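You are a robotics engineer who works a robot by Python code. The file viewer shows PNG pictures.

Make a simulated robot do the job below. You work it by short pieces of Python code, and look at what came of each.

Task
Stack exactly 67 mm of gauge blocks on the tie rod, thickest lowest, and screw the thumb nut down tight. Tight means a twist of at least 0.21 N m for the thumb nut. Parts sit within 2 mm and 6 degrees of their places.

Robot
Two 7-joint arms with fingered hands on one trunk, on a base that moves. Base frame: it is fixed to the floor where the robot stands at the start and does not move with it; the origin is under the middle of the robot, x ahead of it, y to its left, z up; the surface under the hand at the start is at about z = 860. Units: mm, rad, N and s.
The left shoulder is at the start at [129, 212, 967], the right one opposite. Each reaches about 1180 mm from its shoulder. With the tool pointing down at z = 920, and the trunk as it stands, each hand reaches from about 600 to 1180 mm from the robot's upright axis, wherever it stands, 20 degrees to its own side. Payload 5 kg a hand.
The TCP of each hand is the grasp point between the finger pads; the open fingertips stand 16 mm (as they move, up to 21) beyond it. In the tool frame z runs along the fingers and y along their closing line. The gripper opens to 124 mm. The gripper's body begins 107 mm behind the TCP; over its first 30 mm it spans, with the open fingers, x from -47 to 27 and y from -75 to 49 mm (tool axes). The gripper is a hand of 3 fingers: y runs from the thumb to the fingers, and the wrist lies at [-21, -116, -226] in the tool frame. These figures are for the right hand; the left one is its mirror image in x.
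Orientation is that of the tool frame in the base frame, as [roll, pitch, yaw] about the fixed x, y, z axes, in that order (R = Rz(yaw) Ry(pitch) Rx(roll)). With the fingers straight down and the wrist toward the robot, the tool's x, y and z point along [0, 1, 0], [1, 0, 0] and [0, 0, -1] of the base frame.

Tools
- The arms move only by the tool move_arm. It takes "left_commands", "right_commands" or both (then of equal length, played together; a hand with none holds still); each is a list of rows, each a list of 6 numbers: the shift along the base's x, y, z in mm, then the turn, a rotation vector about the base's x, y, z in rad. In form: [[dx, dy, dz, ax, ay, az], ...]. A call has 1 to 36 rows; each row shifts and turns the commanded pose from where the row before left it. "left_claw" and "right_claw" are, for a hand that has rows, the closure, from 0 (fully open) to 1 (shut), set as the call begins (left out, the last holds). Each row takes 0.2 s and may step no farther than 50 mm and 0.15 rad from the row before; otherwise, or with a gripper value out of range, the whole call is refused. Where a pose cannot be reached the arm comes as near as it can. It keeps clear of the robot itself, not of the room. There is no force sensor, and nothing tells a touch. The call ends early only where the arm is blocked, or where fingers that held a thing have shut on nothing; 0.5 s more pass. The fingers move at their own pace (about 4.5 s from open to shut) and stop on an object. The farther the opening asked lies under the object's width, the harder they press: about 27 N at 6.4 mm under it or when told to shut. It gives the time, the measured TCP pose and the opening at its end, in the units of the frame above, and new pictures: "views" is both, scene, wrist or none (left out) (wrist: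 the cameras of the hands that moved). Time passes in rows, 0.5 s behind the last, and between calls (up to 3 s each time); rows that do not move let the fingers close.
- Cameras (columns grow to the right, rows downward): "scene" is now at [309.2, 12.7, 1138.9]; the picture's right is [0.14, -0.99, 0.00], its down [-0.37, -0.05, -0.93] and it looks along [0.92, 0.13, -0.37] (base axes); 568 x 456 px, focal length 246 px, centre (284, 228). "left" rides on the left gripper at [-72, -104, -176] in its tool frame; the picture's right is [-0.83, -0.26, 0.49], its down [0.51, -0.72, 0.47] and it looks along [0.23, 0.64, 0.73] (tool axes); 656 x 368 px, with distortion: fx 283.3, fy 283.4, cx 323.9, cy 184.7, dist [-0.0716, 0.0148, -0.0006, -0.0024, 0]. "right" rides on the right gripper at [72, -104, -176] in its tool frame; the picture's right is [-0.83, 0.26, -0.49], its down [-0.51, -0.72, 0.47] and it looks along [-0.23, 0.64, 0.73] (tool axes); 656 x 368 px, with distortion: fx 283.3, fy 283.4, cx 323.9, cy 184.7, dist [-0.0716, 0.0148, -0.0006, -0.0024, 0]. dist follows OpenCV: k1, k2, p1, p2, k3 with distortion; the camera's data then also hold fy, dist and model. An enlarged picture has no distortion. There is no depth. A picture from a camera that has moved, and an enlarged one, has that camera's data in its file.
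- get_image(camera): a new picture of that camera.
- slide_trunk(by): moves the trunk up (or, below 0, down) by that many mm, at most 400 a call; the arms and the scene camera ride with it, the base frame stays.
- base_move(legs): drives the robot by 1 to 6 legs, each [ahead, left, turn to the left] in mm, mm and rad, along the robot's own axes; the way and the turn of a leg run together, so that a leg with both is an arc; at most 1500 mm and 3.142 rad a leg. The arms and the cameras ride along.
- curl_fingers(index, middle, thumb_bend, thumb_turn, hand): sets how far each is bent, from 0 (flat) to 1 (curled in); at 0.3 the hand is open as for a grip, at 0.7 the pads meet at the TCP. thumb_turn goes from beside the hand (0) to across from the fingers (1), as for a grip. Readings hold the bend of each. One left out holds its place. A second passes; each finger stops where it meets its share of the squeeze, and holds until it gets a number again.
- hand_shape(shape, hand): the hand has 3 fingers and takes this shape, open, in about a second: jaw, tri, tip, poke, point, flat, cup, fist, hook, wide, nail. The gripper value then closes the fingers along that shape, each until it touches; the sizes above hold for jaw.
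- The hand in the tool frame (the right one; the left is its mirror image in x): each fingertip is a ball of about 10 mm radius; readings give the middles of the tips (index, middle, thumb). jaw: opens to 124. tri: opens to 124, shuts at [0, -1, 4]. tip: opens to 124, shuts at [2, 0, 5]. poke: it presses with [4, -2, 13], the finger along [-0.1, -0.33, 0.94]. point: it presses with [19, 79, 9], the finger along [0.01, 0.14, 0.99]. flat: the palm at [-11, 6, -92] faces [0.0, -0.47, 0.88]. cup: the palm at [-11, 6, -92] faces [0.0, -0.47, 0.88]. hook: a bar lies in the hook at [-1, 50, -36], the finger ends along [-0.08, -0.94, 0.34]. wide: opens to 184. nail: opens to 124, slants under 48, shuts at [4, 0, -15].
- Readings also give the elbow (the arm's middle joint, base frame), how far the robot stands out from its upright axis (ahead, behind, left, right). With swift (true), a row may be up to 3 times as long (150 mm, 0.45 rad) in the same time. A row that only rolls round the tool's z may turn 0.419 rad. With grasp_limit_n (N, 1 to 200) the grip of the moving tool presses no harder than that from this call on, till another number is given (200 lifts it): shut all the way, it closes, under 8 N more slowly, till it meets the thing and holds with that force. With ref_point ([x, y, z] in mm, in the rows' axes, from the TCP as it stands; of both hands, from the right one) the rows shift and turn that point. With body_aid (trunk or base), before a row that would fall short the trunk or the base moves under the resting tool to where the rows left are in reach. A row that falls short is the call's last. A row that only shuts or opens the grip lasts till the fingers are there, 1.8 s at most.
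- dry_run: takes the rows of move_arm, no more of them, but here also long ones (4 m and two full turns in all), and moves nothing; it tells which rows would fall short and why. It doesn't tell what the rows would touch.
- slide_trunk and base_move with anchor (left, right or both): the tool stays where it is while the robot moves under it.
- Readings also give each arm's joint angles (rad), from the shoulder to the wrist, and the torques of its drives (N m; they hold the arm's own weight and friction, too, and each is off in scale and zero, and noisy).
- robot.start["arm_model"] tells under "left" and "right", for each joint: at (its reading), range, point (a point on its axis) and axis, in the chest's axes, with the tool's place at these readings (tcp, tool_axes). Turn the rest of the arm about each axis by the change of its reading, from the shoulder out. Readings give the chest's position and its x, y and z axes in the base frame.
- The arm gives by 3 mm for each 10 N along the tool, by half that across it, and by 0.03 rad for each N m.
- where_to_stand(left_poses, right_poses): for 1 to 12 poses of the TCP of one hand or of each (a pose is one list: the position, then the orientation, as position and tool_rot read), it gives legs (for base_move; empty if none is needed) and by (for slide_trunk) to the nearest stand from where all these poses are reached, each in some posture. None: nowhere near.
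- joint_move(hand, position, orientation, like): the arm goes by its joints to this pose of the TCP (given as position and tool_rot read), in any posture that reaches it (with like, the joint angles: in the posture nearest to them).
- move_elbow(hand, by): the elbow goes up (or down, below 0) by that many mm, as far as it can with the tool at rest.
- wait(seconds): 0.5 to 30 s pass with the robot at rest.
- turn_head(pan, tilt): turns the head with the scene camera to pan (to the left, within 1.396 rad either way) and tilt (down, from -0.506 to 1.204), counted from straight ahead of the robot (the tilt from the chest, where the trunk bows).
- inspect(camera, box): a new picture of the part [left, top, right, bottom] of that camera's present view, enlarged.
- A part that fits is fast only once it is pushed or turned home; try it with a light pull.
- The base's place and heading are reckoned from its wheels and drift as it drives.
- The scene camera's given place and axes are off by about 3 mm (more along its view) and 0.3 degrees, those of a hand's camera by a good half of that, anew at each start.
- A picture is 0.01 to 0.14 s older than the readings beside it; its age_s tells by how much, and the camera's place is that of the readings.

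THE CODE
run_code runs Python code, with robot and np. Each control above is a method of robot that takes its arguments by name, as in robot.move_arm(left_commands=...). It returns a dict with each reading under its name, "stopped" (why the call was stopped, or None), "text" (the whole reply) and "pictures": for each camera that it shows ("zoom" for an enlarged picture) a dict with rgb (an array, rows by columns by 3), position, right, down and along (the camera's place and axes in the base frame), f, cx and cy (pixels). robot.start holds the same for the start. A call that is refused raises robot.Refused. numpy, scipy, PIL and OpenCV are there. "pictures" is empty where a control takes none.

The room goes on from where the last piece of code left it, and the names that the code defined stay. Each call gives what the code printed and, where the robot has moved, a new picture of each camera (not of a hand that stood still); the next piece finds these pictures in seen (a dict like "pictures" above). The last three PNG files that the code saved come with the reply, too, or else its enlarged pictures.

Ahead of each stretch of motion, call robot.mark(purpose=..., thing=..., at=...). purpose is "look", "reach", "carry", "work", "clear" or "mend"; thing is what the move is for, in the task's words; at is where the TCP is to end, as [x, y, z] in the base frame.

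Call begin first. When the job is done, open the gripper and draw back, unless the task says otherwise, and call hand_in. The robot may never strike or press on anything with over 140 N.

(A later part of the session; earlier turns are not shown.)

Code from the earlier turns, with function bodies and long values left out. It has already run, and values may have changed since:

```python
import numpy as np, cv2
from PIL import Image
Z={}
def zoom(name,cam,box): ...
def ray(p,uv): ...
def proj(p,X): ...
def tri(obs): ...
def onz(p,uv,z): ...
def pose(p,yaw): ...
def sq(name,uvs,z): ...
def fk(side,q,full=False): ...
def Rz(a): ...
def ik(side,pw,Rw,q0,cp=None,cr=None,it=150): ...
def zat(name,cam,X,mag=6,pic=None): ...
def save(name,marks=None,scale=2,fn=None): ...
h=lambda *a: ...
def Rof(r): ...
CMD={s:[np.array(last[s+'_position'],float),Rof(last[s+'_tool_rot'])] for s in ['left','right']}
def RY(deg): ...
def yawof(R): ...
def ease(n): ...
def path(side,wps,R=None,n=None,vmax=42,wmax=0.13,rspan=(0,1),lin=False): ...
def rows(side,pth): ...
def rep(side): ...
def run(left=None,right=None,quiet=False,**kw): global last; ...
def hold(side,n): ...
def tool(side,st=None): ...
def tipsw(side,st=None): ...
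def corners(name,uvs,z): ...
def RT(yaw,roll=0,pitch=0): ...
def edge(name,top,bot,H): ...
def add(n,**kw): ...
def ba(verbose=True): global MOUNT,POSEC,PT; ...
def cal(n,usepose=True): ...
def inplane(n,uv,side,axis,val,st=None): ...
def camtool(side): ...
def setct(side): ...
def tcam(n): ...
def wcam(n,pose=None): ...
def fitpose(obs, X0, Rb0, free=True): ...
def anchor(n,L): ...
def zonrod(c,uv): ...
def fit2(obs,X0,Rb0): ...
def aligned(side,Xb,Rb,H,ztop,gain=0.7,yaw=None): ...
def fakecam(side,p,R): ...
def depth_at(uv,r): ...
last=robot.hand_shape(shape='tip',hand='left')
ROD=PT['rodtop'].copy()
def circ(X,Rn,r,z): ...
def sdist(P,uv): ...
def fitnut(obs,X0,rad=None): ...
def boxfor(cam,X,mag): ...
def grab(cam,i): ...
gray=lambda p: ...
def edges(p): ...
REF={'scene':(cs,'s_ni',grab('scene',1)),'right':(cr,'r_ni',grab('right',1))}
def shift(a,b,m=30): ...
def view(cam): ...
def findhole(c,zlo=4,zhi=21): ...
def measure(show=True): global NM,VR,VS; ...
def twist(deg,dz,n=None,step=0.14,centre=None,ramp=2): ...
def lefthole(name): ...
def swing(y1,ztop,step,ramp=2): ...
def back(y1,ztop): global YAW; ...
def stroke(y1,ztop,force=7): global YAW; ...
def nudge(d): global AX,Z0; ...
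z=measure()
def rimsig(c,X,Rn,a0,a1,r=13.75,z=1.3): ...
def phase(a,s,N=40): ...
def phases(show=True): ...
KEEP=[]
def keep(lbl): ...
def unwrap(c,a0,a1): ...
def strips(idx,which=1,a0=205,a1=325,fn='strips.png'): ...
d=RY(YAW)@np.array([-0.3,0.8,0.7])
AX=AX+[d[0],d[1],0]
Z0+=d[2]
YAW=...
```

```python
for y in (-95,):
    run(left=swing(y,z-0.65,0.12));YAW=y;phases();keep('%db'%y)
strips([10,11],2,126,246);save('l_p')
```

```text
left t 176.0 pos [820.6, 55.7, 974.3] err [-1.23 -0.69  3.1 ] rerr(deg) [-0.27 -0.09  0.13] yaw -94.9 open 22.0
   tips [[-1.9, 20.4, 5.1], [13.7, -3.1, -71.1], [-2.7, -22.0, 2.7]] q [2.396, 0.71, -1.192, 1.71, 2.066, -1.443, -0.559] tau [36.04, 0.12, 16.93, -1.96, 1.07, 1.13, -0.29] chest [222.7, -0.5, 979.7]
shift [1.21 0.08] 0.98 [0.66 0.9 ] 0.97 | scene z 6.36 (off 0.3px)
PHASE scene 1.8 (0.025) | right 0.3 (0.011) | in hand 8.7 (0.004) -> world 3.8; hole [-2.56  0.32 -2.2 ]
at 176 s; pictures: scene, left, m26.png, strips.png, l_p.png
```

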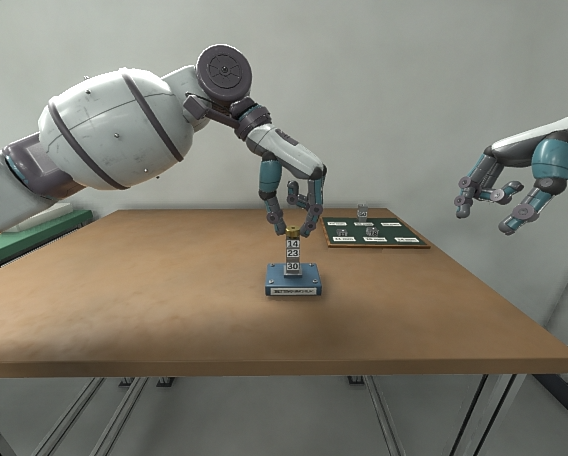

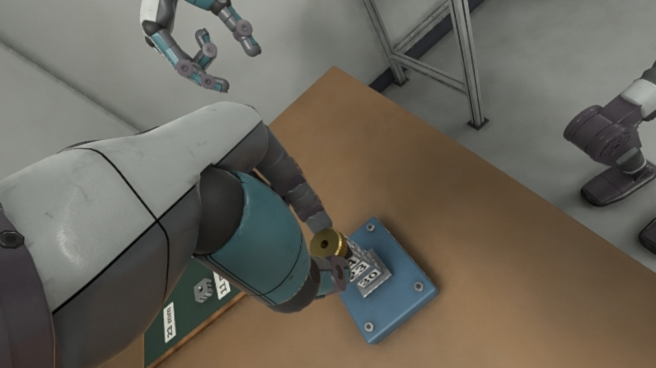

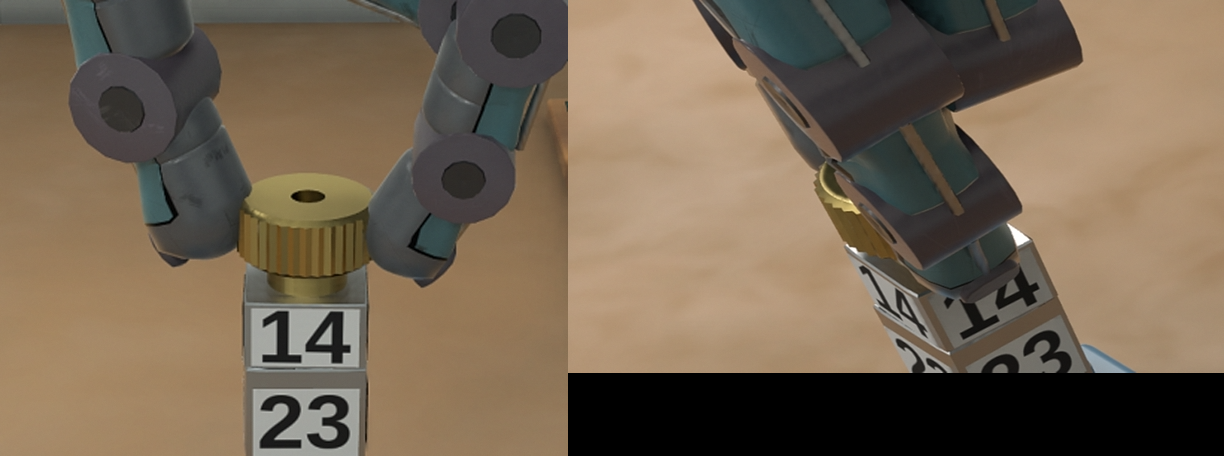

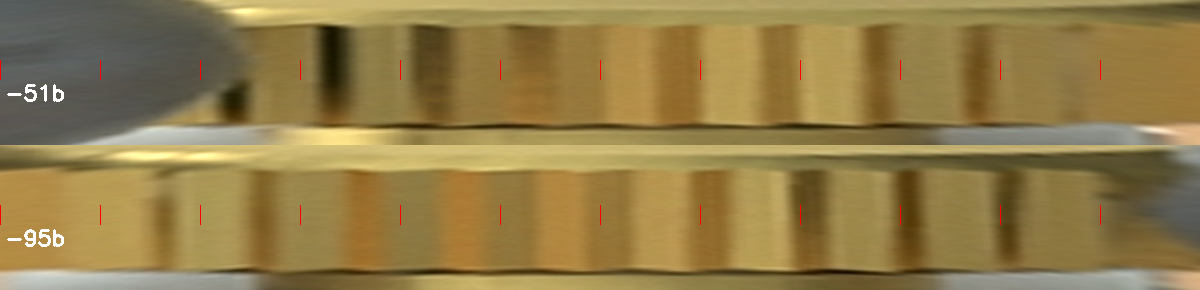

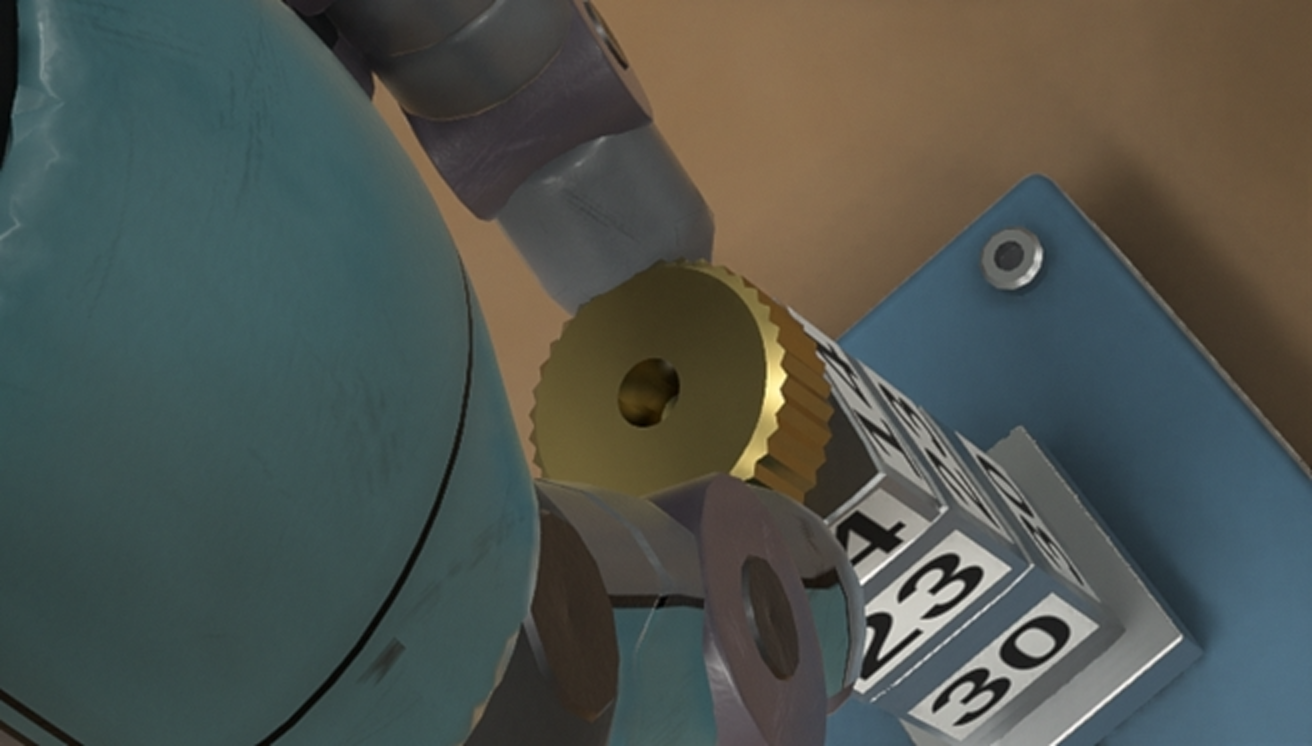

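```python
def sphase(i):
    im=unwrap(KEEP[i][2],126,246).astype(float)[50:110].mean(0);s=np.log(im[:,1]+5)-np.log(im[:,0]+5)*0.7
    a=np.radians(126+0.1*np.arange(len(s)));k=slice(200,750);s=s[k]-s[k].mean();F=(s*np.hanning(len(s))*np.exp(36j*a[k])).sum();return round(float(np.degrees(np.angle(F))/36%10),1)
print(sphase(10),sphase(11))
for y in (-103,-111,-119):
    run(left=swing(y,z-0.65,0.07,ramp=1));YAW=y;keep('%db'%y);print('phase',sphase(-1))
strips([11,12,13,14],2,126,246);save('l_p');measure()
```

```text
4.5 7.7
left t 177.1 pos [820.5, 55.5, 974.4] err [-1.25 -0.71  3.2 ] rerr(deg) [ 0.02 -0.06 -0.01] yaw -103.0 open 21.7
   tips [[-1.9, 20.4, 5.1], [13.7, -3.1, -71.1], [-2.8, -22.2, 2.9]] q [2.389, 0.679, -1.185, 1.663, 2.119, -1.51, -0.691] tau [36.73, -0.23, 16.79, -1.89, 0.94, 0.88, -0.27] chest [222.8, -0.7, 981.4]
phase 1.0
left t 178.2 pos [820.7, 54.7, 975.2] err [-0.94 -1.34  4.  ] rerr(deg) [-0.11 -0.2   0.32] yaw -110.7 open 21.5
   tips [[-1.9, 20.4, 5.1], [13.7, -3.1, -71.1], [-1.5, -22.0, 3.0]] q [2.374, 0.646, -1.166, 1.62, 2.157, -1.585, -0.81] tau [36.89, 0.5, 17.28, -1.84, 1.04, 0.82, -0.38] chest [222.7, -0.8, 981.5]
phase 5.2
left t 179.2 pos [820.9, 54.6, 975.2] err [-0.6  -1.29  4.  ] rerr(deg) [-0.31  0.1   0.18] yaw -118.8 open 21.3
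   tips [[-1.9, 20.4, 5.1], [13.7, -3.1, -71.1], [-1.5, -22.0, 3.0]] q [2.37, 0.613, -1.159, 1.574, 2.197, -1.658, -0.93] tau [38.46, 0.83, 16.41, -1.26, 0.93, 0.44, -0.38] chest [222.1, 0.3, 979.9]
phase 9.5
shift [-1.02 -0.69] 0.97 [ 0.32 -0.1 ] 0.97 | scene z 6.36 (off 0.1px)
at 179 s; pictures: scene, left, strips.png, l_p.png, m27.png
```

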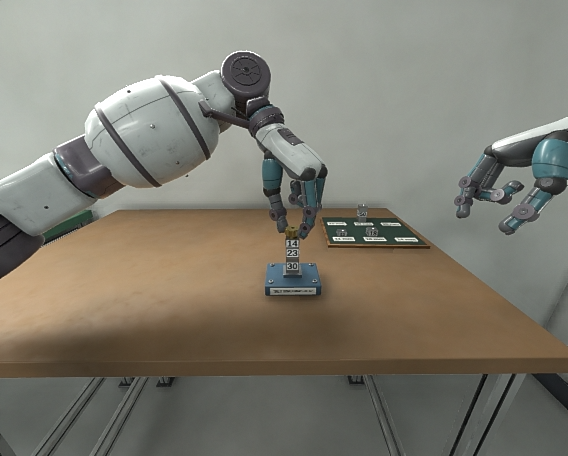

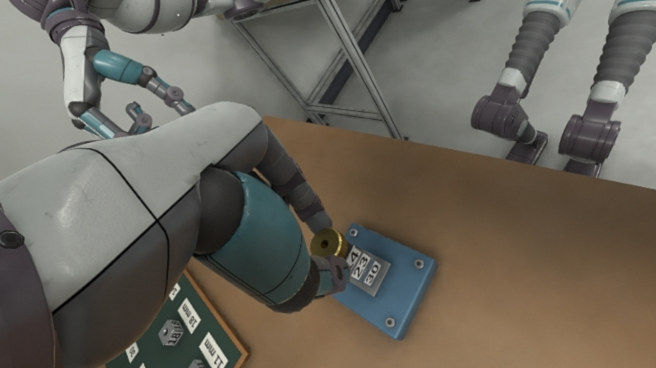

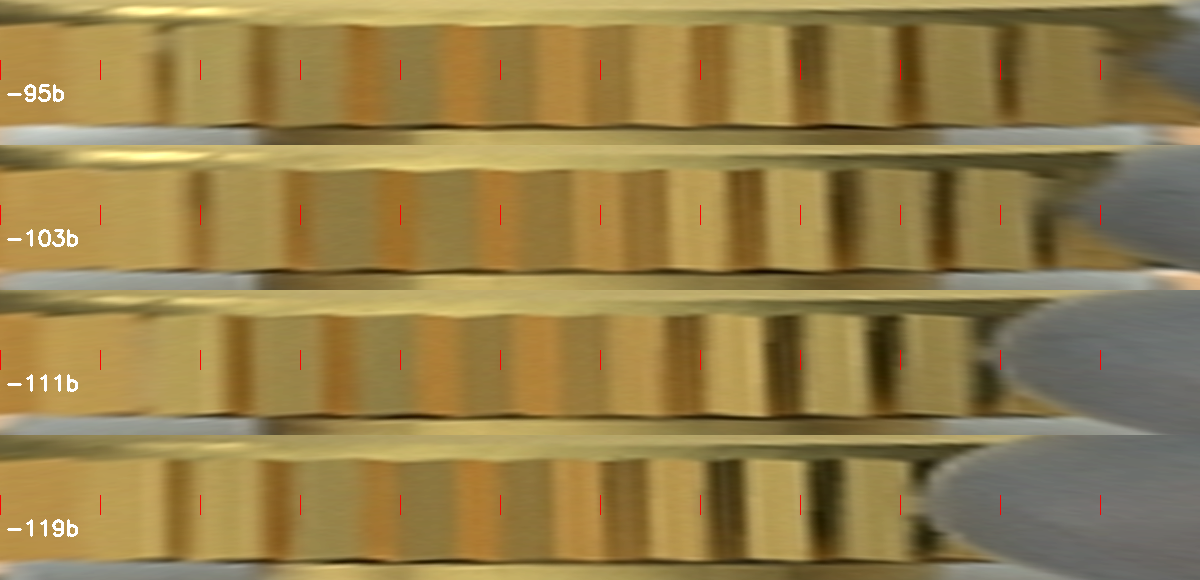

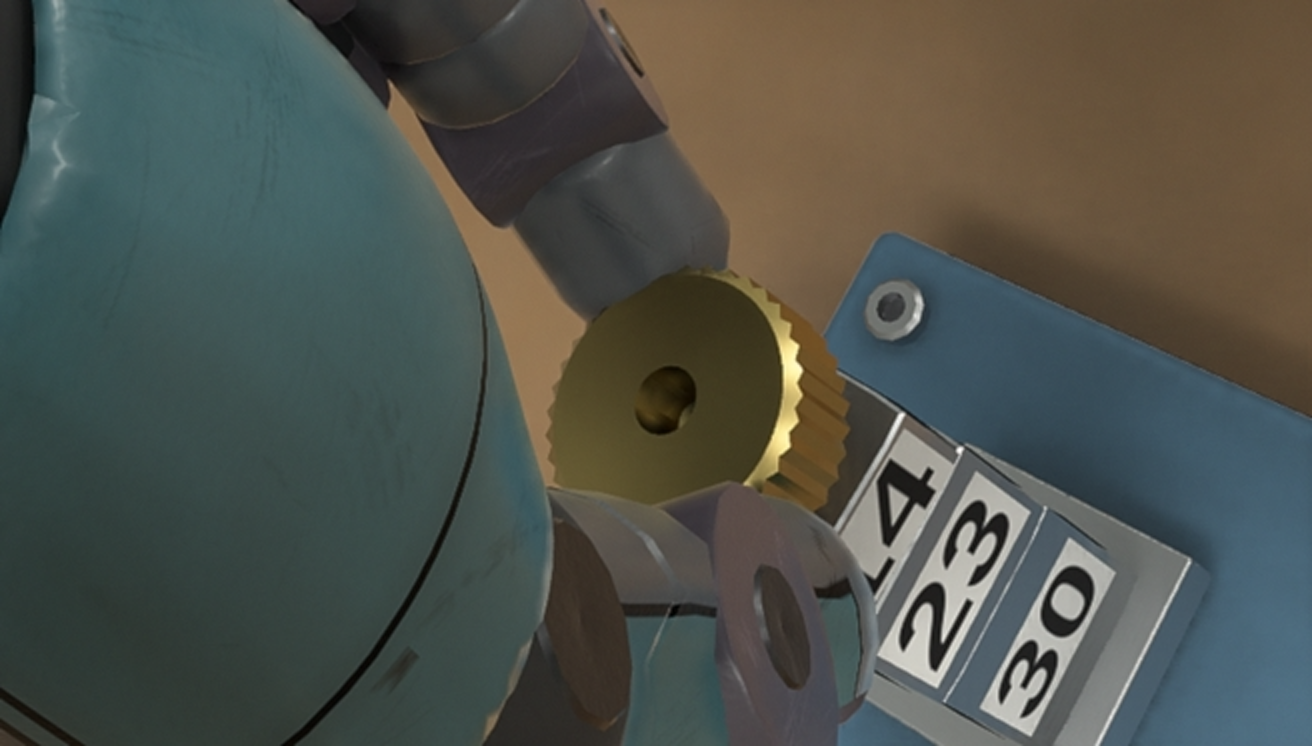

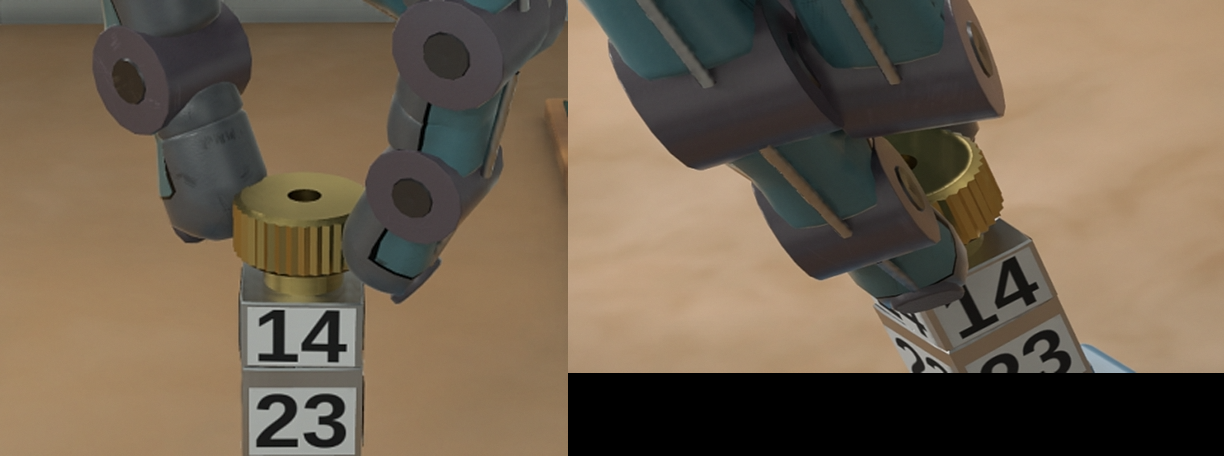

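```python
def stackview(name,cam,mag,off=(0,0,-30)):
    zat(name,cam,ROD+np.array(off),mag);v=view(cam);c0,n0,_=REF[cam];p=Z[name];p0=grab(cam,0)
    c=dict(v);c['rgb']=p['rgb'];c['f']=p['f'];c['cx']=p['cx']+(v['cx']-p0['cx'])*p['f']/v['f'];c['cy']=p['cy']+(v['cy']-p0['cy'])*p['f']/v['f'];return c
c1=stackview('s_y1','scene',9);save('s_y1')
c2=stackview('r_y1','right',7);save('r_y1')
im=np.hstack([KEEP[i][2]['rgb'][260:456,220:390] for i in (3,10,11,12,13,14)]);Image.fromarray(cv2.resize(im,None,fx=1.5,fy=1.5,interpolation=cv2.INTER_CUBIC)).save('cmp.png')
```

```text
at 179 s; pictures: s_y1.png, r_y1.png, cmp.png
```

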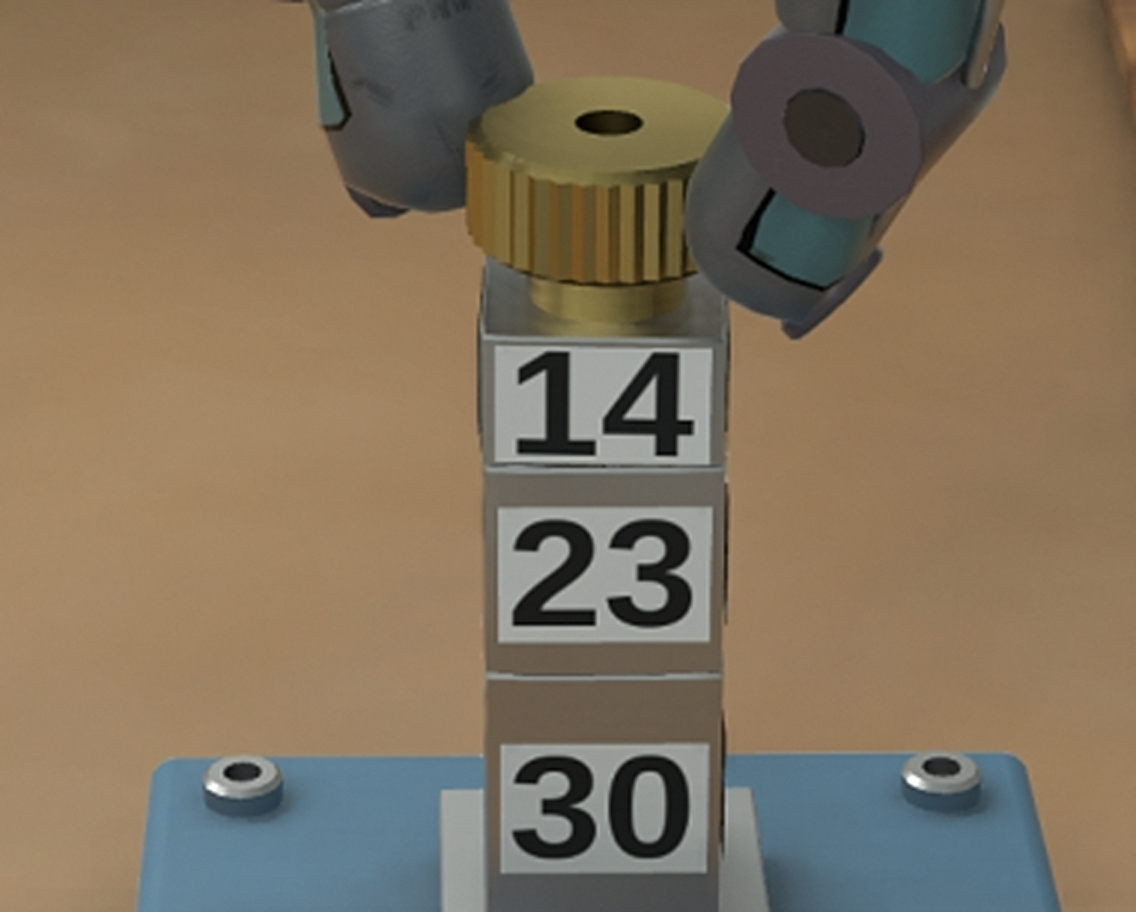

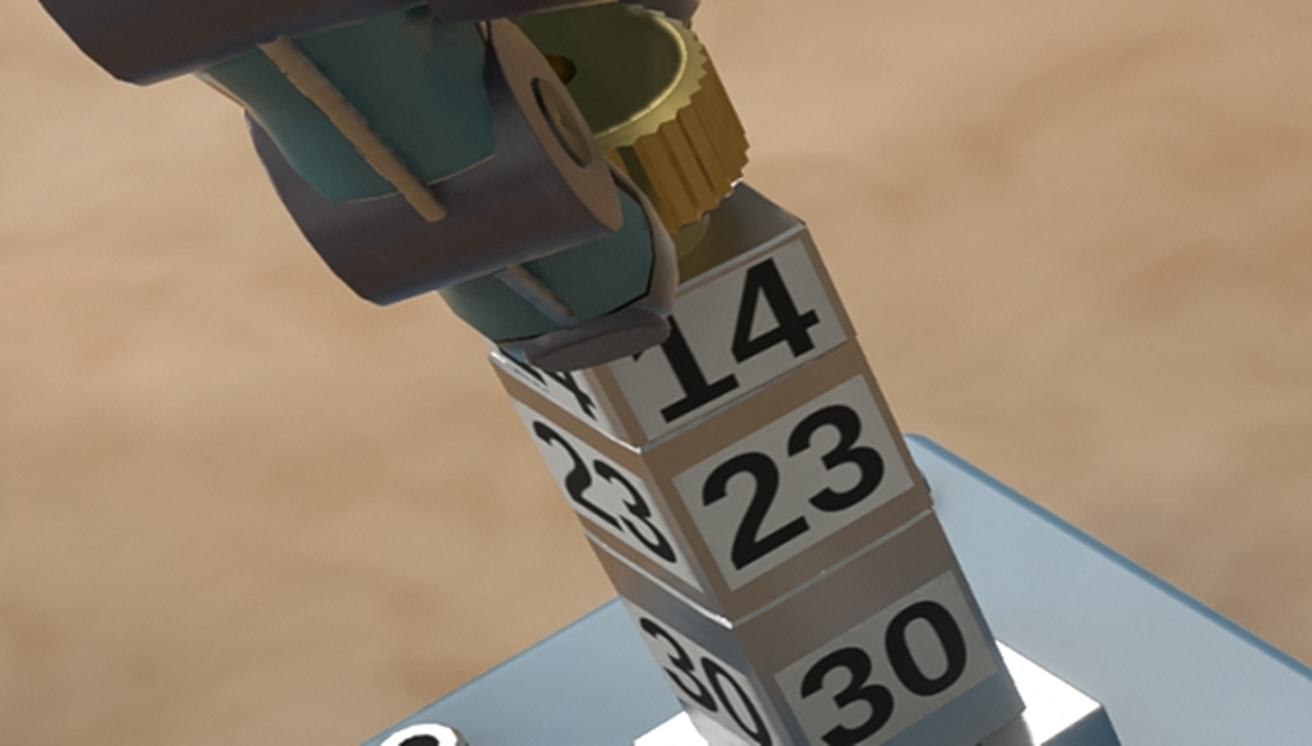

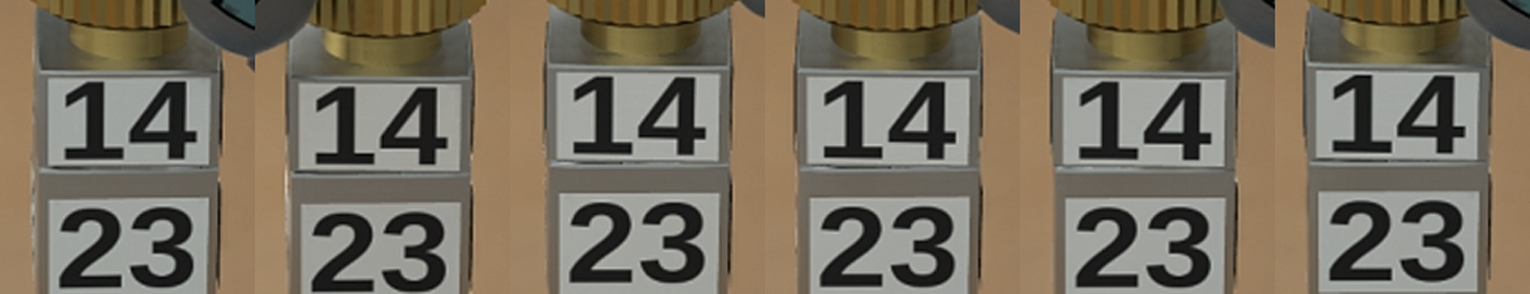

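```python
ph=sphase(-1)
for y in (-127,-135,-143,-151):
    run(left=swing(y,z-0.65,0.07,ramp=1));YAW=y;keep('%db'%y);p2=sphase(-1);adv=(ph-p2+1)%10-1;ph=p2;print('phase',ph,'advance %.1f'%adv)
    if adv<1.5 or last['stopped']:break
strips(range(14,len(KEEP)),2,126,246);save('l_p');measure()
```

```text
left t 180.3 pos [820.6, 54.5, 975.3] err [-0.75 -1.25  4.1 ] rerr(deg) [-0.04  0.1   0.39] yaw -126.6 open 21.0
   tips [[-1.9, 20.4, 5.1], [13.7, -3.1, -71.1], [-1.5, -22.0, 3.0]] q [2.365, 0.572, -1.148, 1.532, 2.222, -1.744, -1.035] tau [38.22, 0.96, 16.89, -0.83, 1.04, 0.41, -0.42] chest [222.1, 0.2, 979.9]
no hole
phase 2.1 advance 7.4
left t 181.4 pos [819.6, 56.3, 974.8] err [-1.58  0.66  3.6 ] rerr(deg) [-0.02  0.35  0.14] yaw -134.9 open 21.0
   tips [[-1.9, 20.4, 5.1], [13.7, -3.1, -71.1], [-0.7, -22.2, 2.6]] q [2.365, 0.541, -1.15, 1.496, 2.25, -1.826, -1.145] tau [39.9, -0.65, 16.06, -1.78, 0.51, 1.75, -0.6] chest [221.6, 0.6, 980.0]
no hole
phase 0.8 advance 1.3
shift [ 2.65 -0.36] 0.95 [5.4  1.62] 0.94 | scene z 6.26 (off 0.6px) | right z 5.96 (off 1.5px) | top-rod [0.27 0.12 6.04]
at 181 s; pictures: scene, left, strips.png, l_p.png, m28.png
```

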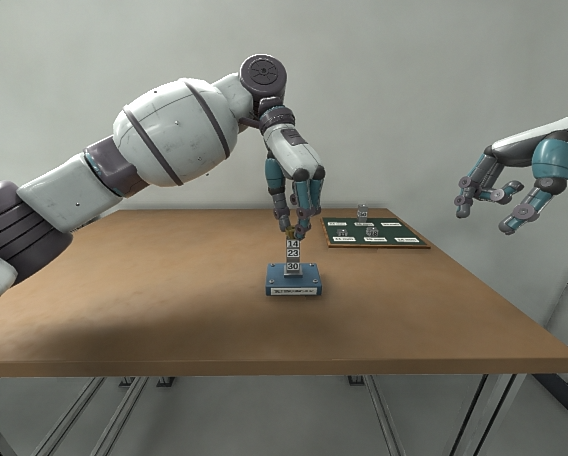

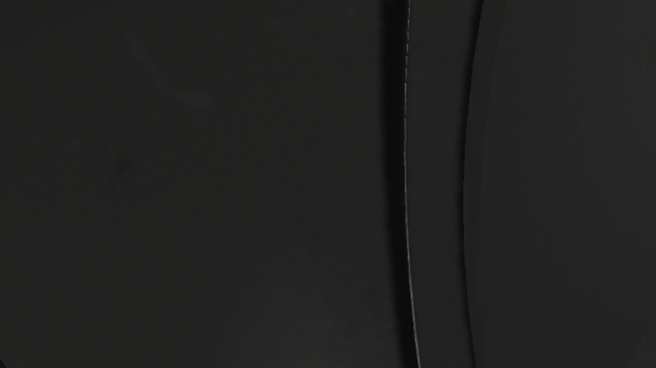

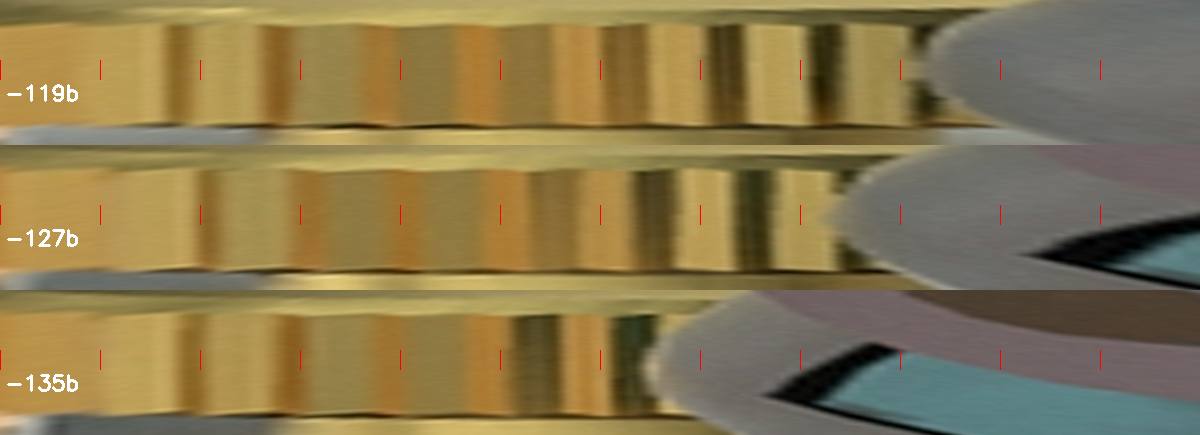

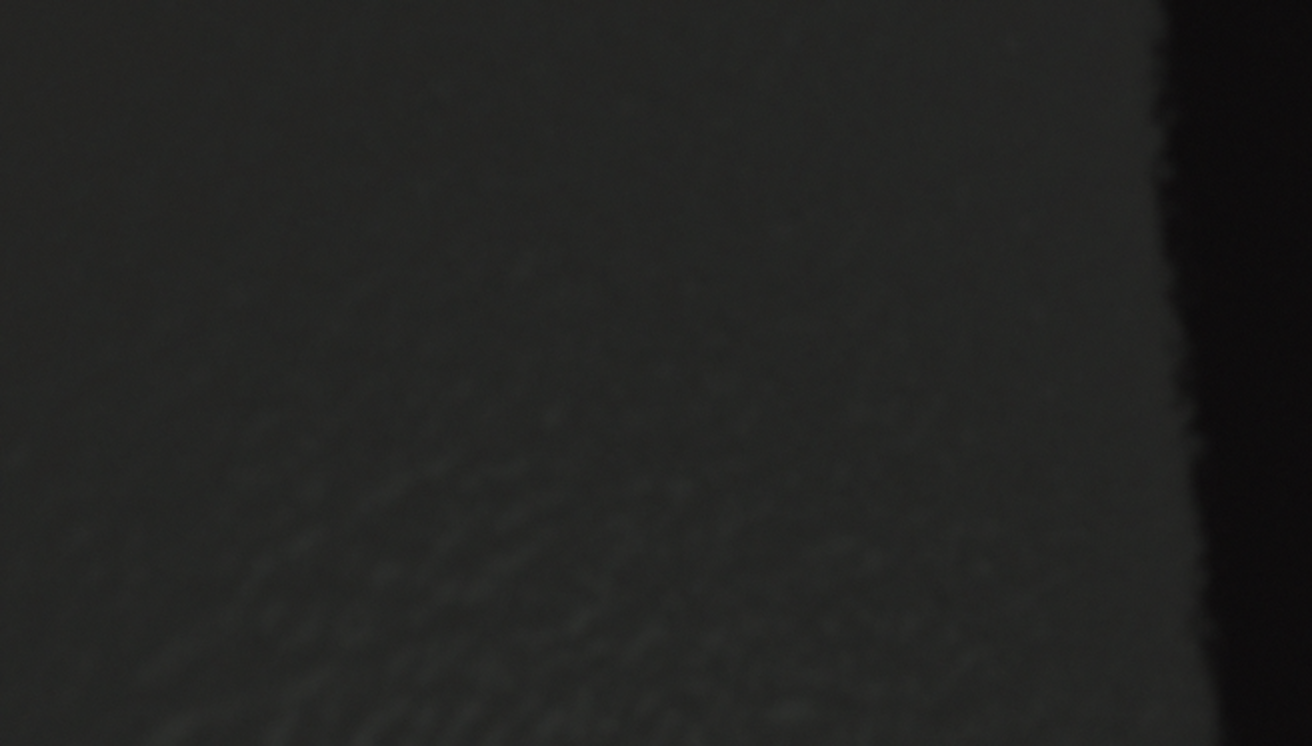

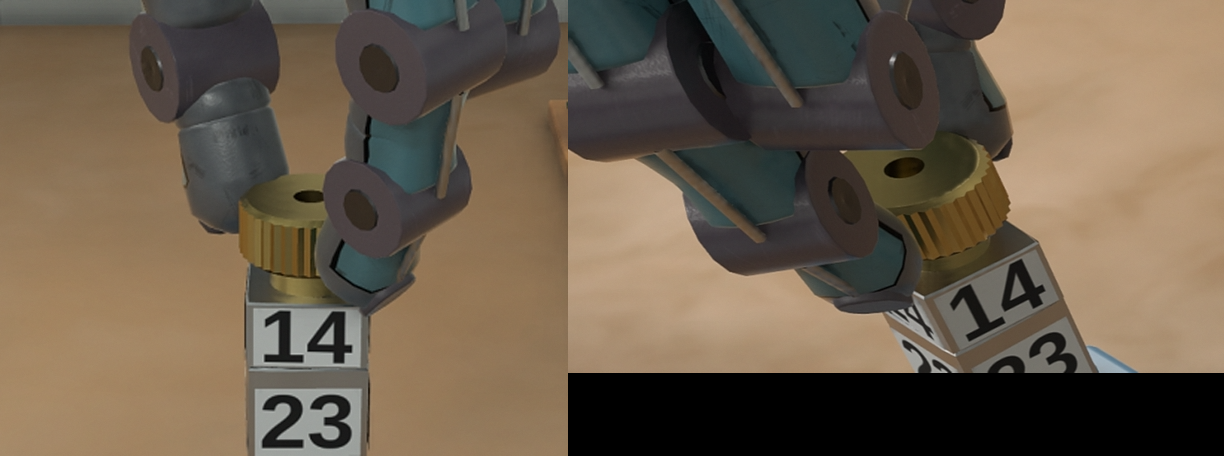

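```python
for k in KEEP[2:]:
    st=k[4];q=st['left_joint angles'];p,R,pp,ax=fk('left',q,True);cam=p+R@[-72,-104,-176]
    v=cam-pp[5];al=v@ax[4];print(k[0],'along forearm %.0f radial %.0f'%(al,np.linalg.norm(v-al*ax[4])),'along j6 axis %.0f'%(v@ax[5]),st['left_joint torques'])
r=robot.inspect(camera='scene',box=[150,40,340,192]);Z['tmp']=r['pictures']['zoom'];save('tmp')
Z['tmp2']=robot.get_image(camera='right')['pictures']['right'];save('tmp2',scale=1)
print(last['text'])
```

```text
-58 along forearm -7 radial 106 along j6 axis 95 [32.37, -1.16, 17.16, -4.36, -0.04, 1.42, -0.17]
-122 along forearm 94 radial 50 along j6 axis 36 [38.59, 0.29, 16.23, -0.96, 0.99, 0.74, -0.19]
-188 along forearm 75 radial 76 along j6 axis -74 [37.72, 0.28, 15.12, -5.68, 1.41, -1.21, -0.21]
open45 along forearm -67 radial 82 along j6 axis -27 [32.32, -0.15, 15.42, -7.49, -1.09, -0.48, -0.25]
grip45 along forearm -68 radial 82 along j6 axis -27 [32.63, 0.19, 15.69, -6.45, -1.18, -0.26, -0.16]
10b along forearm -86 radial 63 along j6 axis 27 [31.79, -1.68, 16.44, -6.72, -1.58, 0.4, -0.14]
-3b along forearm -83 radial 66 along j6 axis 47 [31.4, -1.84, 16.68, -6.38, -1.08, 0.58, -0.17]
-27b along forearm -62 radial 87 along j6 axis 79 [30.75, -1.45, 16.86, -5.52, -0.64, 1.18, -0.11]
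-51b along forearm -22 radial 104 along j6 axis 95 [32.44, -1.23, 17.14, -4.52, -0.41, 1.22, -0.26]
-95b along forearm 60 radial 88 along j6 axis 68 [36.04, 0.12, 16.93, -1.96, 1.07, 1.13, -0.29]
-103b along forearm 72 radial 78 along j6 axis 59 [36.73, -0.23, 16.79, -1.89, 0.94, 0.88, -0.27]
-111b along forearm 82 radial 67 along j6 axis 50 [36.89, 0.5, 17.28, -1.84, 1.04, 0.82, -0.38]
-119b along forearm 91 radial 55 along j6 axis 39 [38.46, 0.83, 16.41, -1.26, 0.93, 0.44, -0.38]
-127b along forearm 98 radial 43 along j6 axis 30 [38.22, 0.96, 16.89, -0.83, 1.04, 0.41, -0.42]
-135b along forearm 102 radial 29 along j6 axis 20 [39.9, -0.65, 16.06, -1.78, 0.51, 1.75, -0.6]
clock: 181.4
left_position: [819.6, 56.3, 974.8]
left_tool_rot: [3.137, 0.004, -0.783]
left_opening: 21.0
left_shape: tip
left_bend: [0.62, 1.0, 0.63, 1.0]
left_fingertips: [[-1.9, 20.4, 5.1], [13.7, -3.1, -71.1], [-0.7, -22.2, 2.6]]
left_joint angles: [2.365, 0.541, -1.15, 1.496, 2.25, -1.826, -1.145]
left_joint torques: [39.9, -0.65, 16.06, -1.78, 0.51, 1.75, -0.6]
left_elbow: [662.1, 429.7, 1004.8]
right_position: [831.0, -249.9, 1006.2]
right_tool_rot: [-3.14, -0.437, 2.009]
right_opening: 48.8
right_shape: tip
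right_bend: [0.54, 0.93, 0.54, 1.0]
right_fingertips: [[1.0, 32.8, 4.9], [-13.3, -3.8, -56.5], [-0.3, -35.1, 2.6]]
right_joint angles: [2.269, 1.131, -1.0, 1.84, -1.286, 1.344, -2.665]
right_joint torques: [31.79, 3.48, 14.66, -0.54, 0.32, -1.72, -0.3]
right_elbow: [469.6, -633.2, 976.7]
left joints allow a turn about the tool's z of: [1.222, -3.665]
trunk travel left (down, up): [-162.0, 402.0]
robot x, y, heading: [109.3, 0.9, 0.002]
stands out: [873.0, 306.0, 524.0, 722.0]
chest position: [221.6, 0.6, 980.0]
chest axes: [[0.7415, 0.0003, -0.6709], [-0.0006, 1.0, -0.0002], [0.6709, 0.0006, 0.7415]]
head pan, tilt: [0.138, 0.382]
at 181 s; pictures: tmp.png, tmp2.png
```

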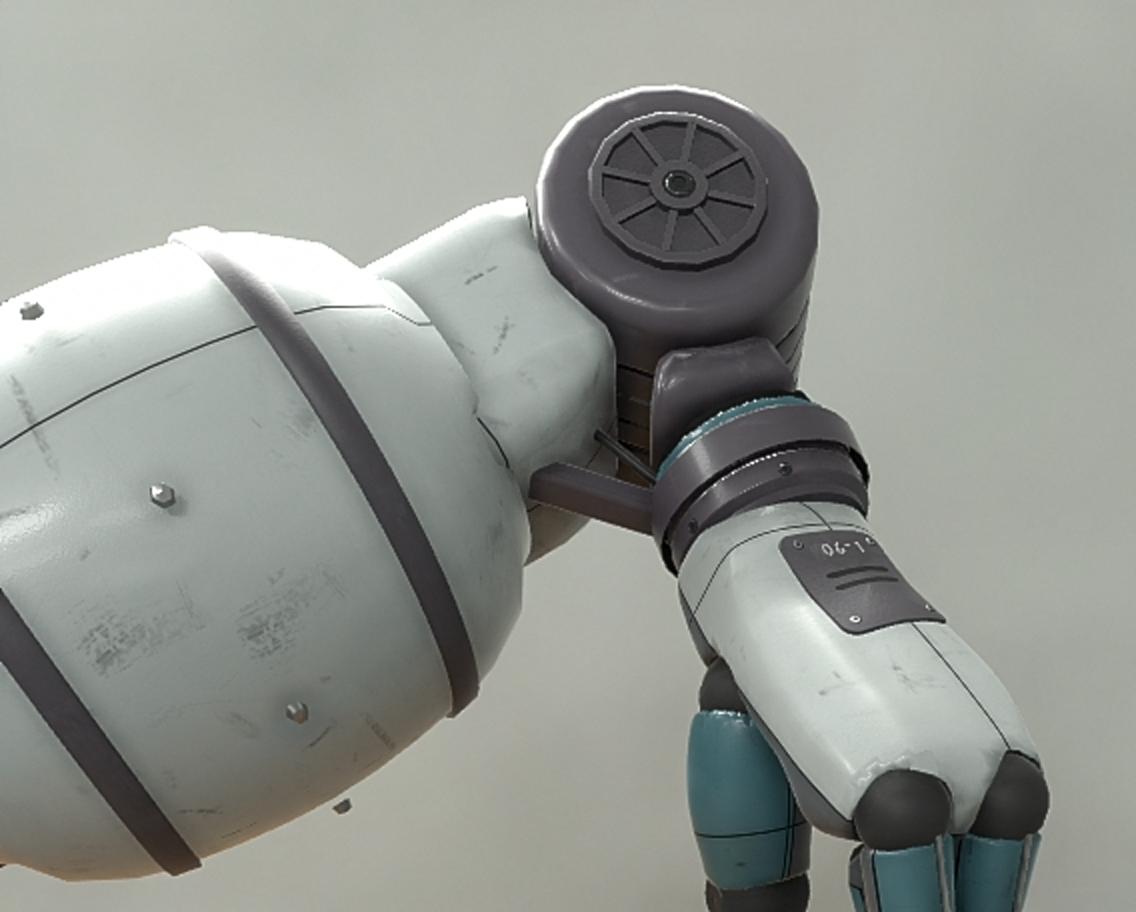

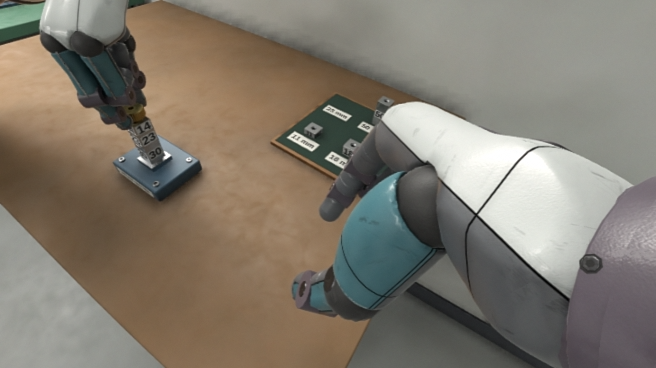

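```python
loaded=dict(last)
run(left=hold('left',1),left_claw=0.61);keep('open-135');print('phase',sphase(-1))
def wrench(a,b):
    p,R,pp,ax=fk('left',a['left_joint angles'],True);cr=np.array(a['chest axes']).T
    J=np.c_[np.cross(ax,p-pp)@cr.T/1000,ax@cr.T];sg=np.array([.6,.6,.5,.45,.15,.15,.08])
    A=np.vstack([J/sg[:,None],np.diag([0,0,0,5,5,0.])]);y=np.r_[(np.array(a['left_joint torques'])-b['left_joint torques'])/sg,np.zeros(6)]
    x=np.linalg.lstsq(A,y,rcond=None)[0];return x,np.sqrt(np.diag(np.linalg.inv(A.T@A)))
print(wrench(loaded,last))
run(left=swing(-42,z-0.65,0.22));YAW=-42;keep('open-42');print('phase',sphase(-1));zz=measure();free42=dict(last)
print((tipsw('left')-(ROD+[0,0,6.3]))@RY(YAW),lefthole('l_p'))
```

```text
left t 183.0 pos [819.7, 55.1, 975.4] err [-1.48 -0.54  4.2 ] rerr(deg) [ 0.23  0.1  -0.03] yaw -135.0 open 48.4
   tips [[-0.1, 33.5, 4.5], [13.2, -5.2, -58.9], [-1.1, -35.7, 3.2]] q [2.367, 0.536, -1.15, 1.491, 2.25, -1.829, -1.148] tau [39.08, 1.57, 16.1, -0.58, 1.0, 0.48, -0.16] chest [222.1, 0.2, 979.9]
no hole
phase 0.5
(array([ 5.3 , -4.34,  0.96,  0.08,  0.06, -0.26]), array([0.96, 0.68, 0.79, 0.16, 0.17, 0.13]))
left t 185.4 pos [820.5, 57.6, 975.0] err [-1.21 -0.09  3.8 ] rerr(deg) [-0.1  -0.11 -0.22] yaw -42.2 open 48.8
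   tips [[-0.1, 33.5, 4.5], [12.3, -4.9, -56.5], [-1.1, -35.7, 3.2]] q [2.555, 0.815, -1.353, 1.979, 1.599, -1.286, 0.492] tau [31.34, -1.91, 16.56, -4.97, -0.51, 1.34, -0.23] chest [221.6, -0.3, 981.2]
no hole
phase 0.1
shift [-0.22  3.7 ] 0.95 [1.91 0.13] 0.98 | scene z 6.16 (off 0.1px) | right z 6.36 (off 0.2px) | top-rod [0.   0.06 6.26]
[[  2.23  33.67   5.45]
 [ 14.78  -4.84 -55.45]
 [  1.49 -35.53   4.33]] [-3.55 -0.17 -2.2 ]
at 185 s; pictures: scene, left, m29.png
```

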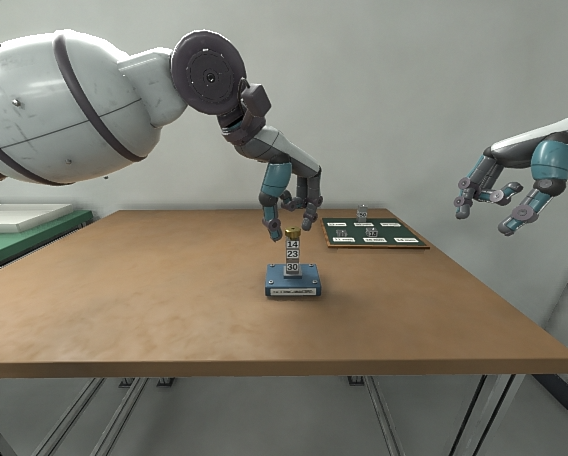

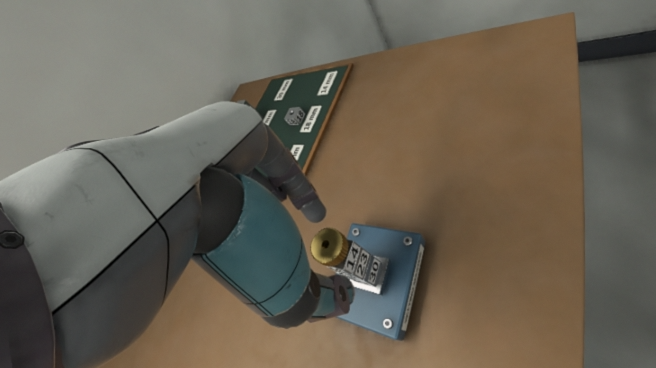

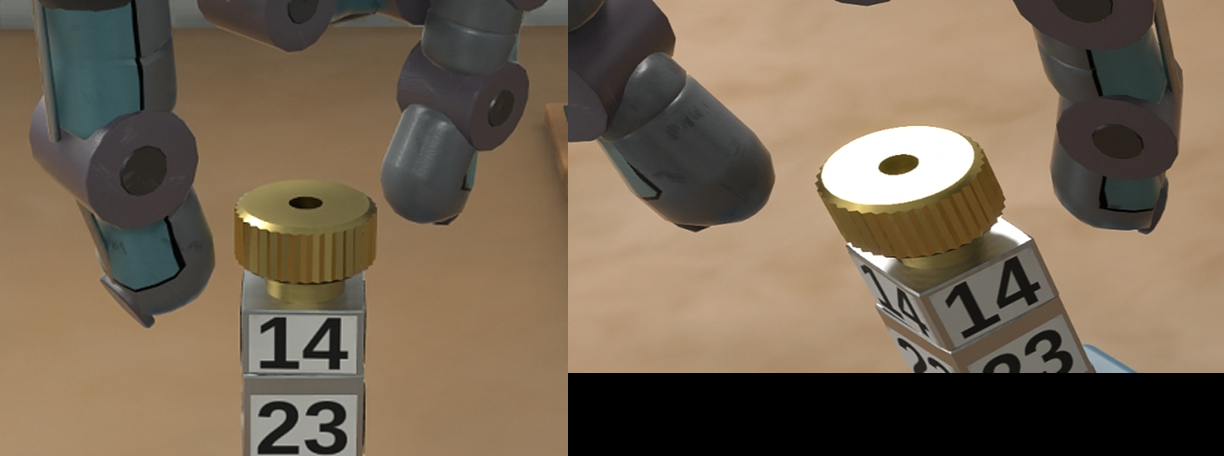

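```python
d=RY(YAW)@np.array([-1.2,-0.2,0.0]);AX=AX+[d[0],d[1],0]
run(left=[(CMD['left'][0]+d,CMD['left'][1])]*7,left_claw=1.0,grasp_limit_n=30);keep('grip-42');ph=sphase(-1);print('phase',ph);i0=len(KEEP)-1;tot=0;small=0
for y in range(-50,-115,-8):
    run(left=swing(y,z-0.65,0.07,ramp=1),quiet=True);YAW=y;keep('%dc'%y);p2=sphase(-1);adv=(ph-p2+1)%10-1;ph=p2;tot+=adv
    print(y,'advance %.1f'%adv,'tips',last['left_fingertips'][0],last['left_fingertips'][2],'open',last['left_opening'],'tau',last['left_joint torques'])
    small=small+1 if adv<1.2 else 0
    if last['stopped'] or tot>25 or (small>=2 and y<=-82) or last['left_opening']<10:break
print(tot);strips(range(i0,len(KEEP)),2,126,246);save('l_p');measure()
```

```text
left t 187.3 pos [820.4, 57.2, 974.6] err [-0.36  0.27  3.4 ] rerr(deg) [-0.05 -0.23 -0.44] yaw -42.4 open 21.0
   tips [[-2.0, 20.9, 5.1], [13.3, -4.8, -62.3], [-0.2, -22.6, 2.4]] q [2.555, 0.815, -1.351, 1.983, 1.597, -1.285, 0.494] tau [31.51, -0.71, 17.32, -4.89, -0.49, 1.16, -0.19] chest [221.8, -0.5, 981.2]
no hole
phase 9.9
-50 advance 0.0 tips [-2.0, 20.9, 5.1] [-2.2, -21.2, 3.1] open 20.3 tau [31.08, -1.8, 16.95, -3.35, 0.41, 1.32, -0.12]
-58 advance 0.6 tips [-2.0, 20.9, 5.1] [-4.1, -21.0, 3.0] open 20.3 tau [31.54, -2.58, 17.06, -3.06, 0.9, 1.27, -0.21]
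-66 advance -0.1 tips [-2.3, 18.4, 4.8] [-2.9, -21.5, 3.1] open 20.1 tau [32.96, 0.24, 17.12, -5.98, -0.91, 1.41, -0.44]
-74 advance 0.4 tips [-2.3, 18.4, 4.8] [-3.6, -20.6, 3.3] open 20.1 tau [33.86, -0.27, 17.51, -5.4, -0.75, 1.95, -0.54]
-82 advance -0.4 tips [-2.8, 17.2, 5.2] [-3.6, -20.6, 3.3] open 20.0 tau [35.16, 2.55, 17.87, -9.28, -2.81, 2.9, -0.98]
0.5
shift [-0.27  1.01] 0.95 [ 5.06 -0.54] 0.95 | scene z 5.96 (off 0.1px)
at 192 s; pictures: scene, left, strips.png, l_p.png, m30.png
```

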